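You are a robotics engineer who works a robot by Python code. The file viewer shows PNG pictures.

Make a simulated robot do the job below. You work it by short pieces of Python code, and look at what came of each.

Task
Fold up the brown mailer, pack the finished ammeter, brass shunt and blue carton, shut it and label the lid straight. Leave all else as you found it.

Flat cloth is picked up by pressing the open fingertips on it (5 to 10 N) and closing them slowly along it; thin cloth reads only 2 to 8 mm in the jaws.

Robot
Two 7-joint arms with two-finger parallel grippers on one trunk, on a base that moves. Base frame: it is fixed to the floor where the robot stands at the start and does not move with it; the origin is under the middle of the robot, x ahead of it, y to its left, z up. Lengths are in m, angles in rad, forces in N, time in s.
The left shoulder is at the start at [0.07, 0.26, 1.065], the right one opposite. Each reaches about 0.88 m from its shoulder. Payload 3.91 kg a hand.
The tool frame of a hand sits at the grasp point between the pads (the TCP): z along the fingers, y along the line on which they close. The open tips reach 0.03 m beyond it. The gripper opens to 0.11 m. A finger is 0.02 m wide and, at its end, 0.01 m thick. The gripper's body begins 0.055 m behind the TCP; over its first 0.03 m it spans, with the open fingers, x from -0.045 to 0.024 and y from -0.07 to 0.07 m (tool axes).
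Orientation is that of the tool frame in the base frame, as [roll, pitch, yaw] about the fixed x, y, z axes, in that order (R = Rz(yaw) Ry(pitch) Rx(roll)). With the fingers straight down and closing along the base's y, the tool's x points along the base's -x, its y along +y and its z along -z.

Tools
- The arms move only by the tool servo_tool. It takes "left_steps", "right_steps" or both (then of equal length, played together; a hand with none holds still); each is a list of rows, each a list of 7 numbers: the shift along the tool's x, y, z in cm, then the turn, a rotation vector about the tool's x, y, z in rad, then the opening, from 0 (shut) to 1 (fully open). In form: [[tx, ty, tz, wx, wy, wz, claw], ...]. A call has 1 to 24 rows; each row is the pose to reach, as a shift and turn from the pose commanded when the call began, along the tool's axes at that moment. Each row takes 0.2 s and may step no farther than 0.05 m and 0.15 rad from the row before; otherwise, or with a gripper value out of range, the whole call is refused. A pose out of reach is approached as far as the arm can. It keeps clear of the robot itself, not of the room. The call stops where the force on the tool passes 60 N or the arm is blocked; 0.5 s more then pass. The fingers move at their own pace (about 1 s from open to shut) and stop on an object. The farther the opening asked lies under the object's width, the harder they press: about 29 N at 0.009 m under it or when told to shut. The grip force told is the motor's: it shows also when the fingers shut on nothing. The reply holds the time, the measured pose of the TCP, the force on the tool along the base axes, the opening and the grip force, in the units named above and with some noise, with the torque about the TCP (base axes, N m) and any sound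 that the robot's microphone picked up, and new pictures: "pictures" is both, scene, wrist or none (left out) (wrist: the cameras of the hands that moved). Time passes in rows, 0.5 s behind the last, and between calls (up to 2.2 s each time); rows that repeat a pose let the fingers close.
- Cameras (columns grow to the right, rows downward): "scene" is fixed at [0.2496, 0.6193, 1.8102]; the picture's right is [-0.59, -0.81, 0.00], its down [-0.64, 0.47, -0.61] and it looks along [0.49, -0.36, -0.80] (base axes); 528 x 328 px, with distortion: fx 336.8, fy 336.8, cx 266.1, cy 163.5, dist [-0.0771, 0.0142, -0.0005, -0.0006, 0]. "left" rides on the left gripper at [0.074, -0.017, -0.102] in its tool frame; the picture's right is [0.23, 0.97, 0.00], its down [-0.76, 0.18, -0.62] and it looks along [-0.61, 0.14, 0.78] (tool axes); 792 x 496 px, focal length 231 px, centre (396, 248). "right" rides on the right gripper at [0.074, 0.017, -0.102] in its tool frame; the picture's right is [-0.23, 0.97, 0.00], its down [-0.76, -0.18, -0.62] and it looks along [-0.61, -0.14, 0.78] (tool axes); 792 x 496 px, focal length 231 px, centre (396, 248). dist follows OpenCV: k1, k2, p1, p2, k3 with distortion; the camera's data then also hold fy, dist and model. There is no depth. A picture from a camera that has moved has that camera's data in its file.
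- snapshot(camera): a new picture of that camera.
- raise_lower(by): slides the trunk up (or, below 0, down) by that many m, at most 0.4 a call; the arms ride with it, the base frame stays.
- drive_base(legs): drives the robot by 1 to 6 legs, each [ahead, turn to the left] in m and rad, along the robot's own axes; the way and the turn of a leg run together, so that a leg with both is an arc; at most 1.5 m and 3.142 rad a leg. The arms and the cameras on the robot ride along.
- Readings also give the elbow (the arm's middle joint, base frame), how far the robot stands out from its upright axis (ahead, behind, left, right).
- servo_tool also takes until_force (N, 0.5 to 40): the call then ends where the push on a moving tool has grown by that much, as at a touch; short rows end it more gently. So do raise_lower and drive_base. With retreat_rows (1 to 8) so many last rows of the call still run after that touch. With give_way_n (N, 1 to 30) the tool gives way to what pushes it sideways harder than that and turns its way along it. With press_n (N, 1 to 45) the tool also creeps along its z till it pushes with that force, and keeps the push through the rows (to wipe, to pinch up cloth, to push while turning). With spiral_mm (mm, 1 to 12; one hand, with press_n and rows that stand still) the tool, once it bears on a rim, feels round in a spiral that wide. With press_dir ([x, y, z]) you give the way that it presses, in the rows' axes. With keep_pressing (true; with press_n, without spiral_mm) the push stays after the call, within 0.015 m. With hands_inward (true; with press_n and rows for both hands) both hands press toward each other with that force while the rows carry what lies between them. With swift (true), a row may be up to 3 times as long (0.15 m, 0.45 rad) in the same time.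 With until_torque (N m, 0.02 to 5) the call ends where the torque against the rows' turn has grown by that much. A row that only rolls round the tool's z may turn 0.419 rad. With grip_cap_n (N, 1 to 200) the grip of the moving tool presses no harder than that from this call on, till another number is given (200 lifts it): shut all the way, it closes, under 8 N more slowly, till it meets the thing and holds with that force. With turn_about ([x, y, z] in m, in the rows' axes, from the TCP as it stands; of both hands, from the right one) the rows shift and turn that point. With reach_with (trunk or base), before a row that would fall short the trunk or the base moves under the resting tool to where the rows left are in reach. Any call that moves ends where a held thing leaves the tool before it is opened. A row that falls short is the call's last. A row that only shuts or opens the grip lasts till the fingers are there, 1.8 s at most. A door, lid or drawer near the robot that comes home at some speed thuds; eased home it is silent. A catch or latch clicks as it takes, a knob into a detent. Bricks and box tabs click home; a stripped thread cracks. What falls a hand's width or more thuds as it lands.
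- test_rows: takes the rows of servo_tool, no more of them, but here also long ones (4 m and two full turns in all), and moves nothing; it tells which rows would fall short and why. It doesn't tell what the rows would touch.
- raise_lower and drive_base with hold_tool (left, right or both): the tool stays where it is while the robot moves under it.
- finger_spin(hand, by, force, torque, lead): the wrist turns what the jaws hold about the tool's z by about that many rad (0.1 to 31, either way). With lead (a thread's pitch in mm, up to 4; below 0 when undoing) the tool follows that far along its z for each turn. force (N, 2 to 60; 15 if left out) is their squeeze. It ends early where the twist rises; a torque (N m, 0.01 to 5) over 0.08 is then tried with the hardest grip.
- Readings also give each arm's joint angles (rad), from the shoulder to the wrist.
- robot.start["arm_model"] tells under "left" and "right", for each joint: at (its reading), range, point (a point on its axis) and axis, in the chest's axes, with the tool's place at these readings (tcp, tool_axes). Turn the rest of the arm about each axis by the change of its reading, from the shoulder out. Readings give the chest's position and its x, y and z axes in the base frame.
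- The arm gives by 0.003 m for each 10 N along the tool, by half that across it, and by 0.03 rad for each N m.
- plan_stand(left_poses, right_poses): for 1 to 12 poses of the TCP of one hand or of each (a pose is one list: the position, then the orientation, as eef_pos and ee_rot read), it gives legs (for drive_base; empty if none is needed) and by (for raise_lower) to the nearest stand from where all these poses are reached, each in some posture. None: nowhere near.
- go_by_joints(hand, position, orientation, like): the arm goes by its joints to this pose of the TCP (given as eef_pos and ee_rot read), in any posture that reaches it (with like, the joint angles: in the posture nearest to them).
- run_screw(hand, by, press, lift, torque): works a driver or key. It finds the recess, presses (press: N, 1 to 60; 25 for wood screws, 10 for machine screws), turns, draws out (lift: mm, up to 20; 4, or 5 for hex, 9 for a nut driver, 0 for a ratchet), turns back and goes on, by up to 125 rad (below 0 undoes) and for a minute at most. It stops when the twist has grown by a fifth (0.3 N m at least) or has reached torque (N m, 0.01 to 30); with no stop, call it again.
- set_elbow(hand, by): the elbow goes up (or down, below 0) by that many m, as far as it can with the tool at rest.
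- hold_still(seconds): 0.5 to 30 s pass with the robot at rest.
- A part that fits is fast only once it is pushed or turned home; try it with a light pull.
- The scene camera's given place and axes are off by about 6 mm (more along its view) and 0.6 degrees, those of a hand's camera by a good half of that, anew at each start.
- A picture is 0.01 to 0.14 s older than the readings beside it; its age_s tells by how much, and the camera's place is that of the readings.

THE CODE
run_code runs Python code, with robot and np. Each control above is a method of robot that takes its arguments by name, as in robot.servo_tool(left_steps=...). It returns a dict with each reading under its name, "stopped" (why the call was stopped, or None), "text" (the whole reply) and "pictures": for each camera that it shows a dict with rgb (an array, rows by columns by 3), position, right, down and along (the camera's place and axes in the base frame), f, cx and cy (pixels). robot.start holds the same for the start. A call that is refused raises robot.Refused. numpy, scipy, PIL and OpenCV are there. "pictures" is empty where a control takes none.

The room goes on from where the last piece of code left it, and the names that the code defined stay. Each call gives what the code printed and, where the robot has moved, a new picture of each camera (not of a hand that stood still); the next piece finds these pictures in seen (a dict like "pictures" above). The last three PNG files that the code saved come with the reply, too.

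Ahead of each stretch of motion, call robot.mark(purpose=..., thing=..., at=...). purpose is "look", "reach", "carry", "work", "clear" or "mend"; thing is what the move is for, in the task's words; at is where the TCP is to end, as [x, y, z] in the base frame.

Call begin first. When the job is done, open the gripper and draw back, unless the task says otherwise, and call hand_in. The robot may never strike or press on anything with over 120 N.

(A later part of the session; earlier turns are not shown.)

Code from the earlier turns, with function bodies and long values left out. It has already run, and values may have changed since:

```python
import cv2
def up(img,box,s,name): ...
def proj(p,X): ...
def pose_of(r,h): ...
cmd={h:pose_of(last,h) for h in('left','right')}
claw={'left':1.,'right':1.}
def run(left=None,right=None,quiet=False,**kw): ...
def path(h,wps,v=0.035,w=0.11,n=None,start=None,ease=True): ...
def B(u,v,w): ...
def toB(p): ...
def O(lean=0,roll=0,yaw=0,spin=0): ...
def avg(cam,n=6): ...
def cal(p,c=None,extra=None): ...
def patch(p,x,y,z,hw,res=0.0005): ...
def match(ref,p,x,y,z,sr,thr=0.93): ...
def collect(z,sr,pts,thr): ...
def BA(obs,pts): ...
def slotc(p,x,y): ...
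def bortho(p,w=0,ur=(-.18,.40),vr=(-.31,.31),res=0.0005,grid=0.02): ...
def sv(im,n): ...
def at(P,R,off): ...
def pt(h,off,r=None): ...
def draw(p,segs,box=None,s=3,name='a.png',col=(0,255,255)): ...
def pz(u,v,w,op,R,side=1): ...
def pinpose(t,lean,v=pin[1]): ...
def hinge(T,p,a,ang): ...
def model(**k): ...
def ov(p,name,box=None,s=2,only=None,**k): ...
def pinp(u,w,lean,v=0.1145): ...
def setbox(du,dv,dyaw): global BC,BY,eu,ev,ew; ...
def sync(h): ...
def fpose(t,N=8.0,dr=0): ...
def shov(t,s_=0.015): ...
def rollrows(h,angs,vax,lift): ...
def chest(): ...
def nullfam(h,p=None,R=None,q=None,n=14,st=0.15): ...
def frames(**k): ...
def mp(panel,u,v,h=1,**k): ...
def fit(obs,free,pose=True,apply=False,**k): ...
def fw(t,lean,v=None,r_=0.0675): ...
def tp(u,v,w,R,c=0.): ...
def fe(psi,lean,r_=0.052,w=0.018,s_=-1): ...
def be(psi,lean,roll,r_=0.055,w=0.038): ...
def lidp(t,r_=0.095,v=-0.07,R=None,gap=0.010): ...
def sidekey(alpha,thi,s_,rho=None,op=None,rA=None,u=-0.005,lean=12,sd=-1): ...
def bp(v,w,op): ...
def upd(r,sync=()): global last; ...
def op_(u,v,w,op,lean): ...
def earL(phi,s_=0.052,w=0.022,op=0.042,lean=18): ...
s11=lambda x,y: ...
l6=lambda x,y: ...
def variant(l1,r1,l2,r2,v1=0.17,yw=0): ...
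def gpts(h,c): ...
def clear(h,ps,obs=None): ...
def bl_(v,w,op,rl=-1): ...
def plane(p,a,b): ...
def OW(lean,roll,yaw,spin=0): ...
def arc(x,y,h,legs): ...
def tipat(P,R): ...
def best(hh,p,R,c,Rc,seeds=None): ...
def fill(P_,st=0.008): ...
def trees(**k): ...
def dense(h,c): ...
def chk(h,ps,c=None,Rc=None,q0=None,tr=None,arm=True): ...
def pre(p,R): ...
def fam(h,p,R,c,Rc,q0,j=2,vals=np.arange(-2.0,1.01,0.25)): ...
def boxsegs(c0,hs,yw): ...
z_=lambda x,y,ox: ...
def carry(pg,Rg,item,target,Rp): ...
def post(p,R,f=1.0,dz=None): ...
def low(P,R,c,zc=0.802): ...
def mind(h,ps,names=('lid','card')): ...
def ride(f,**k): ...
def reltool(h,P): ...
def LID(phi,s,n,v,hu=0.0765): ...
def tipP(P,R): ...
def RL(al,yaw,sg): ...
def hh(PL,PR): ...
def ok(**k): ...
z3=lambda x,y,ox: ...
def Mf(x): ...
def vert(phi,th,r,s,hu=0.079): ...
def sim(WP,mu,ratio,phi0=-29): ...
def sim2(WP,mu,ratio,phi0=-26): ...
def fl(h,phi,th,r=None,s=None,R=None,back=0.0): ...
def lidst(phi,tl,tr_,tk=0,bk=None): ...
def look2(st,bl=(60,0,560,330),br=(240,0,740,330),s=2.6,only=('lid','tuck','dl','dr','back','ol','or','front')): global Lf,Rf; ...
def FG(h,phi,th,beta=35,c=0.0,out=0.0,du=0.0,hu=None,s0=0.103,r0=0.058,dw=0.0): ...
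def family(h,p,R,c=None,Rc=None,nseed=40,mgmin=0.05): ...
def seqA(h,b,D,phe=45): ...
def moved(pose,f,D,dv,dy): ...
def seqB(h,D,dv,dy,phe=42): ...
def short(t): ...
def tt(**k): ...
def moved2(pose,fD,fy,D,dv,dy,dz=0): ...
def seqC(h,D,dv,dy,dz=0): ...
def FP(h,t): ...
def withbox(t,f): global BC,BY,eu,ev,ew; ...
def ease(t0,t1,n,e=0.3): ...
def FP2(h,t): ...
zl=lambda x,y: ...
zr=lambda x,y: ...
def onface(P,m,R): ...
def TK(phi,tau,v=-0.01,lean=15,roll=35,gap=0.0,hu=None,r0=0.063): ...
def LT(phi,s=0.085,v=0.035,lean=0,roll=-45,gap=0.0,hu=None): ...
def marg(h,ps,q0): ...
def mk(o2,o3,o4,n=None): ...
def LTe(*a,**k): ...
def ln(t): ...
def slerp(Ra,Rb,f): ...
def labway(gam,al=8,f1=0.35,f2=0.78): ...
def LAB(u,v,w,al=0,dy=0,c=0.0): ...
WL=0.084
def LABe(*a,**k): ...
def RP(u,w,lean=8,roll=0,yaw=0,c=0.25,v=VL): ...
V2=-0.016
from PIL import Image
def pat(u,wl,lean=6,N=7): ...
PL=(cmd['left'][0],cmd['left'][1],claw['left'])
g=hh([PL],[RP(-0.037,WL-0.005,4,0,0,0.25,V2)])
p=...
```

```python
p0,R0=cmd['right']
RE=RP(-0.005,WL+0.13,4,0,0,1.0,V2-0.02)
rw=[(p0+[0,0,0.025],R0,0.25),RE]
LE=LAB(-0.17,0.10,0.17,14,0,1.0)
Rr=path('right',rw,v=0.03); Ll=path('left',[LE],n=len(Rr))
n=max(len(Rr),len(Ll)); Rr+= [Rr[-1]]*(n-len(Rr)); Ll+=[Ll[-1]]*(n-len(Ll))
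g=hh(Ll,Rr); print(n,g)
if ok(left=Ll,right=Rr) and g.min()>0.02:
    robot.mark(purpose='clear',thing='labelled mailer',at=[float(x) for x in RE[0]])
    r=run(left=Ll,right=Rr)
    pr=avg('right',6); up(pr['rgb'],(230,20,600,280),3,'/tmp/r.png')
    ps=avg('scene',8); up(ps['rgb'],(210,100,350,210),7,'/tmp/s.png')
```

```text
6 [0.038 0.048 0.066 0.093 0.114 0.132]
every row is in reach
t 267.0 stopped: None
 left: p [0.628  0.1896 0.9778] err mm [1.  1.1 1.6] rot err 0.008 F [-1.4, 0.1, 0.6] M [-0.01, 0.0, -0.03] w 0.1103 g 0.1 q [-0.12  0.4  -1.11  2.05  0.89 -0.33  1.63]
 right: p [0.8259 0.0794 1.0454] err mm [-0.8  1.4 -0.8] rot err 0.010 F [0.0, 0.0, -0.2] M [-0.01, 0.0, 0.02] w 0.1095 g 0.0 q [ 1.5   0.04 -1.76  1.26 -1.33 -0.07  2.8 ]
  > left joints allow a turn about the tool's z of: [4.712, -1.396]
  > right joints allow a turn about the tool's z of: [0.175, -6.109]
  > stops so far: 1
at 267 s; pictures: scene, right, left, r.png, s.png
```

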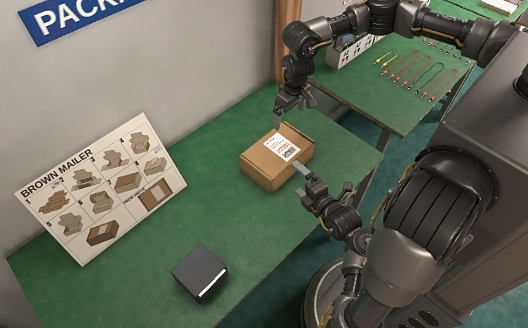

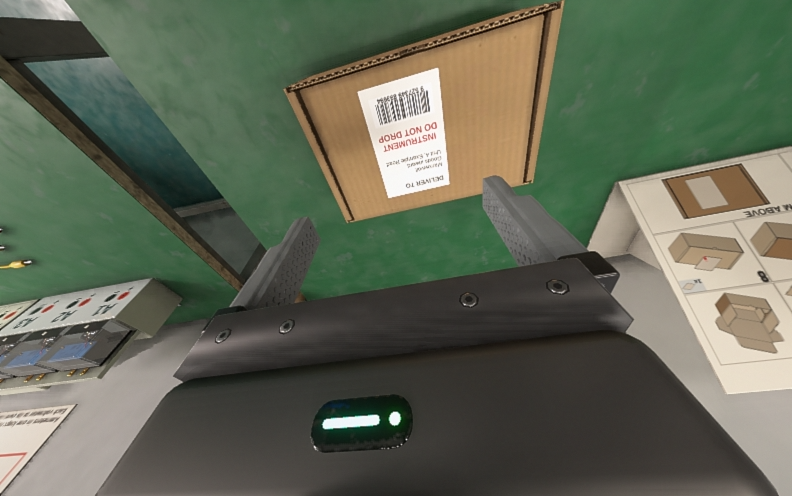

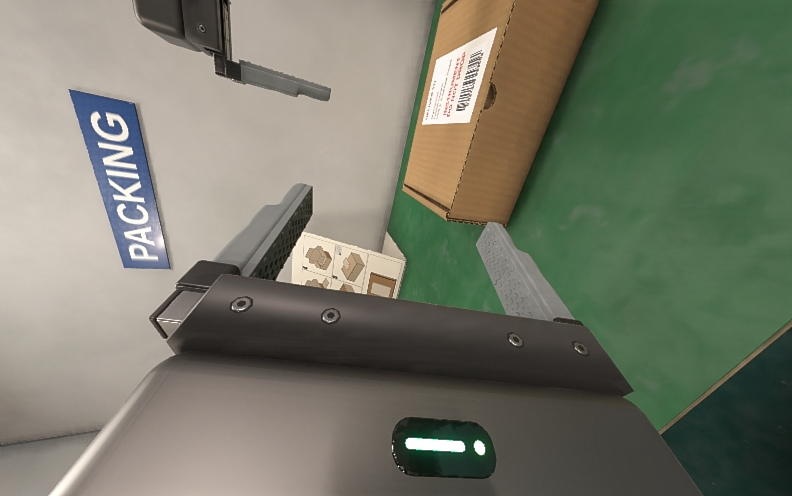

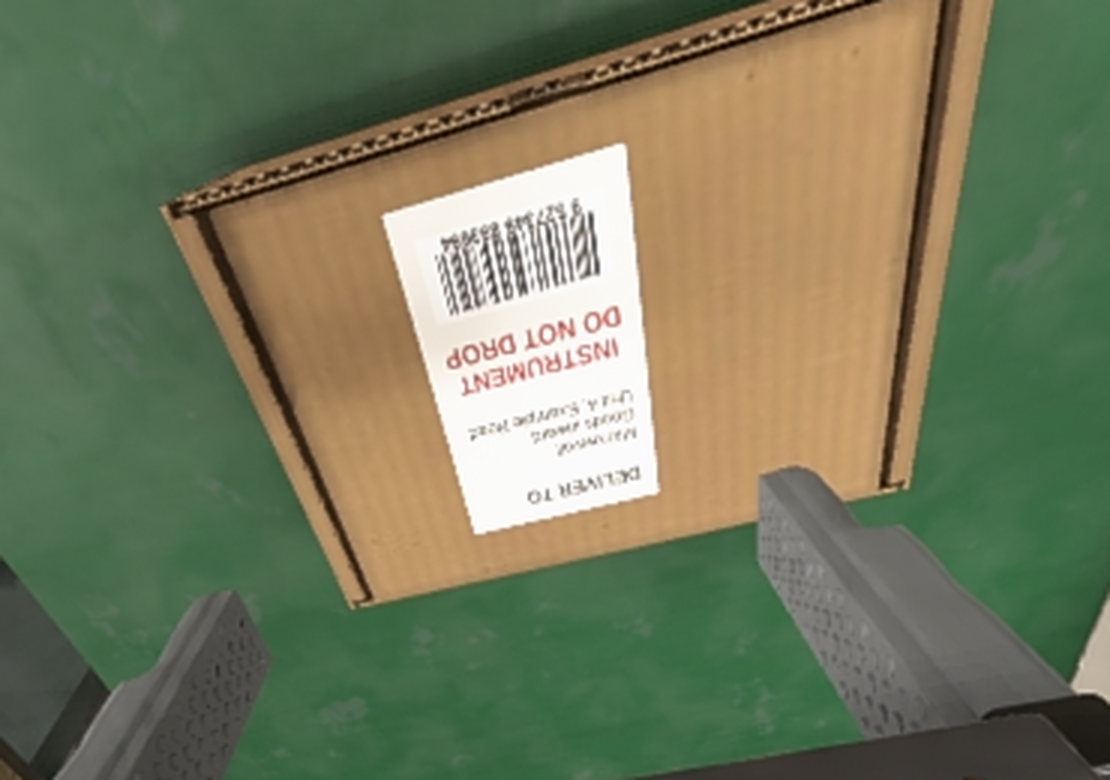

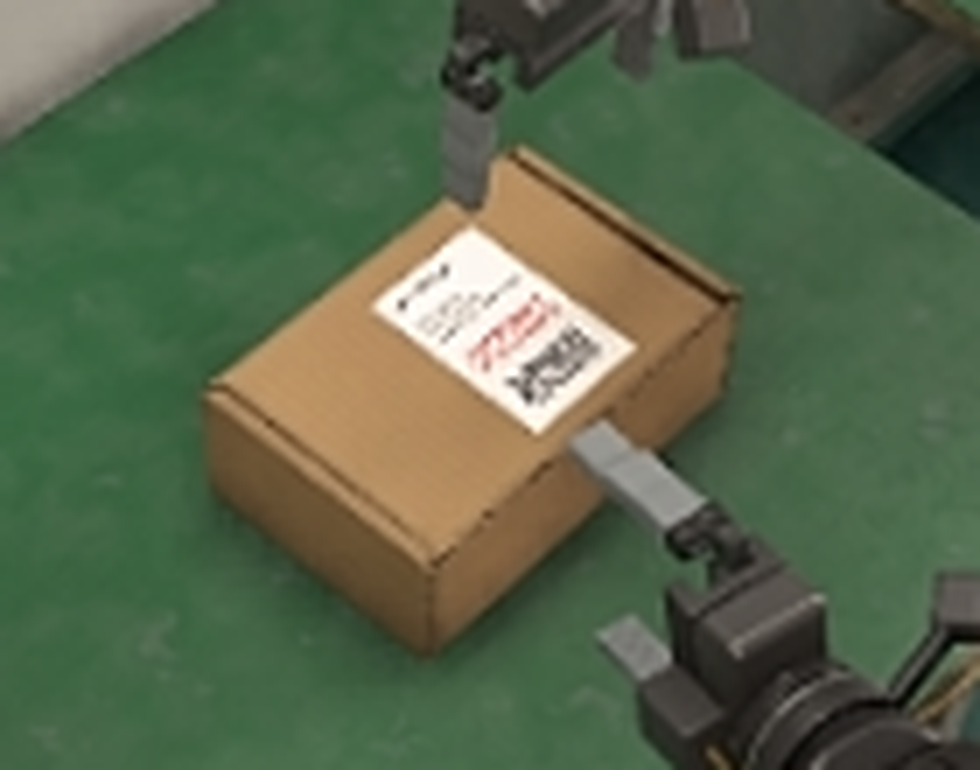

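```python
c=cal(pr)
# rectify on the (slightly sunk) lid plane
us=np.linspace(0.095,-0.095,760); vs=np.linspace(0.135,-0.135,1080)
U,V=np.meshgrid(us,vs,indexing='ij'); Wz=WL-(0.076-U)*0.033
O0=B(0,0,0); P=O0+U[...,None]*(B(1,0,0)-O0)+V[...,None]*(B(0,1,0)-O0)+Wz[...,None]*(B(0,0,1)-O0)
uv=proj(c,P.reshape(-1,3)).reshape(760,1080,2).astype(np.float32)
ort=cv2.remap(pr['rgb'],uv[...,0],uv[...,1],cv2.INTER_CUBIC); Image.fromarray(ort).save('/tmp/o.png')
m=((ort[...,2]>190)).astype(np.uint8); cs,_=cv2.findContours(m,cv2.RETR_EXTERNAL,cv2.CHAIN_APPROX_NONE); k=max(cs,key=cv2.contourArea)[:,0]
x0,y0=k.min(0); x1,y1=k.max(0); print('label u',us[y1],us[y0],'v',vs[x1],vs[x0])
for nm,sel,ax in(('left',(k[:,0]<x0+15)&(k[:,1]>y0+25)&(k[:,1]<y1-25),1),('right',(k[:,0]>x1-15)&(k[:,1]>y0+25)&(k[:,1]<y1-25),1),('far',(k[:,1]<y0+15)&(k[:,0]>x0+25)&(k[:,0]<x1-25),0),('near',(k[:,1]>y1-15)&(k[:,0]>x0+25)&(k[:,0]<x1-25),0)):
    q=k[sel]; print(nm,np.degrees(np.arctan(np.polyfit(q[:,ax],q[:,1-ax],1)[0])).round(2))
g=ort.astype(float); s=g[...,0]-g[...,1]
xs=np.arange(300,900,10); ys=[np.argmax(s[:200,x]>0) for x in xs]; print('hinge edge',np.degrees(np.arctan(np.polyfit(xs,ys,1)[0])).round(2))
ys=np.arange(180,620,10); xs=[1079-np.argmax(s[y,::-1]>0) for y in ys]; print('right wall edge',np.degrees(np.arctan(np.polyfit(ys,xs,1)[0])).round(2))
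xs=[np.argmax(s[y]>10) for y in ys]; print('left wall edge',np.degrees(np.arctan(np.polyfit(ys,xs,1)[0])).round(2))
up(np.ascontiguousarray(pr['rgb'][::-1,::-1]),(0,90,190,360),3.5,'/tmp/card.png')
up(ps['rgb'],(0,100,200,280),5,'/tmp/card2.png')
```

```text
label u -0.05644927536231886 0.057200263504611326 v -0.05467562557924005 0.021394810009267837
left 0.33
right 0.1
far -0.24
near -0.43
hinge edge -0.15
right wall edge 1.1
left wall edge -0.98
at 267 s; pictures: o.png, card.png, card2.png
```

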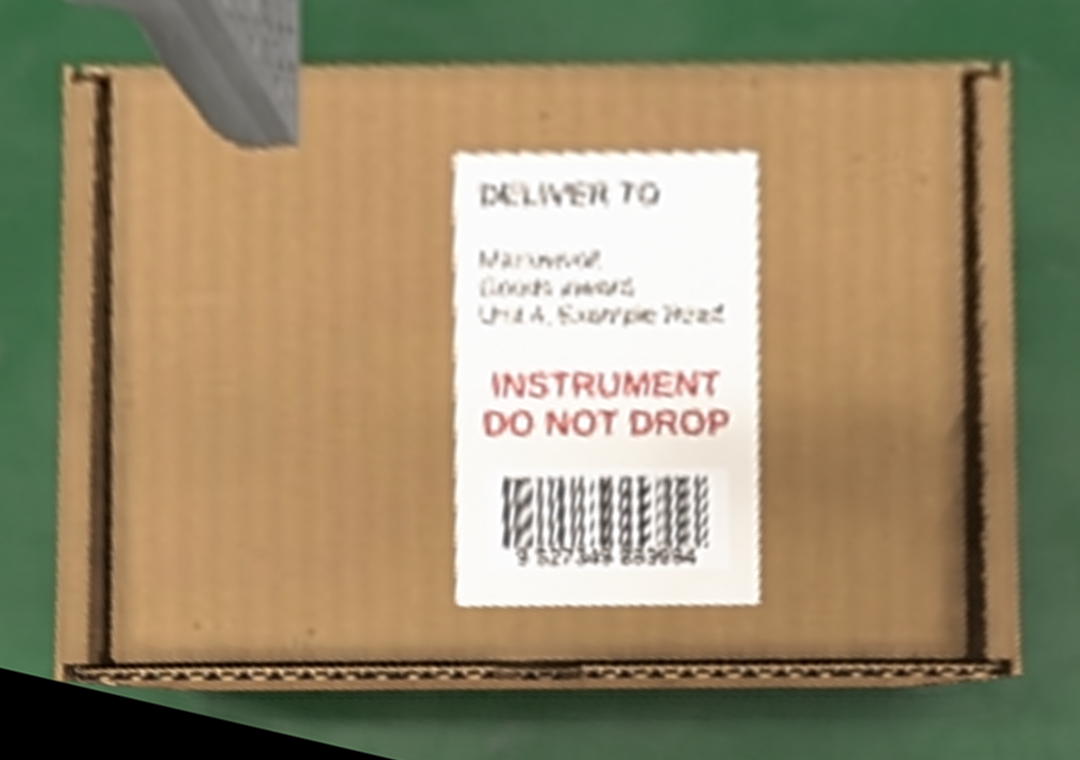

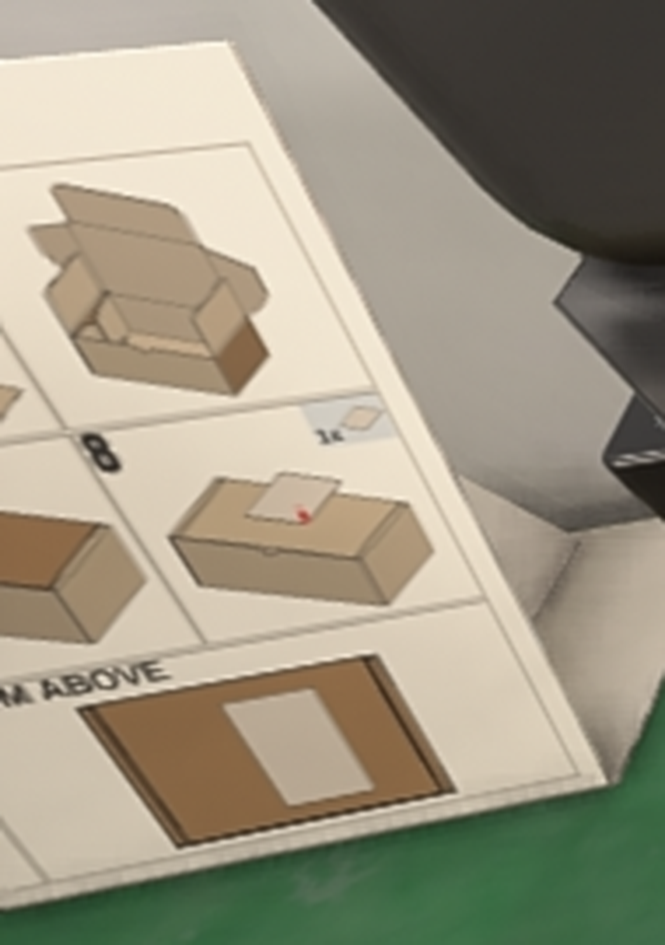

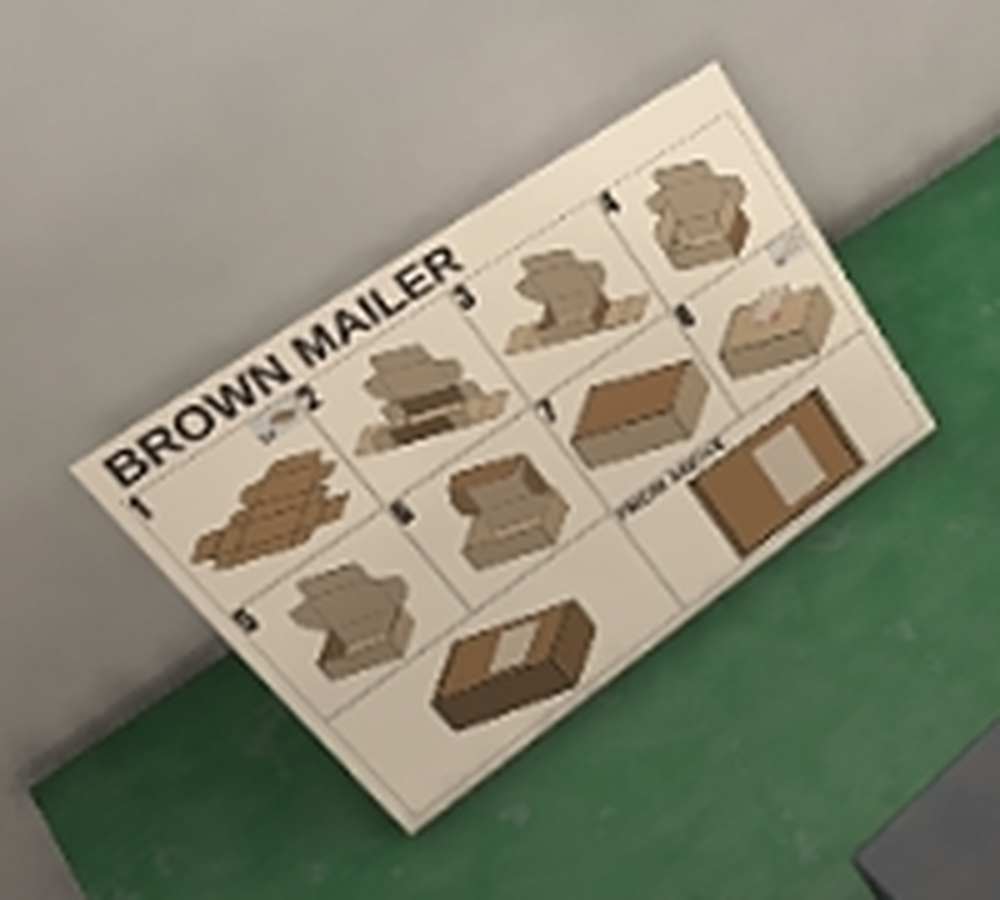

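Request:
hand_in()

```text
Handed in.
```

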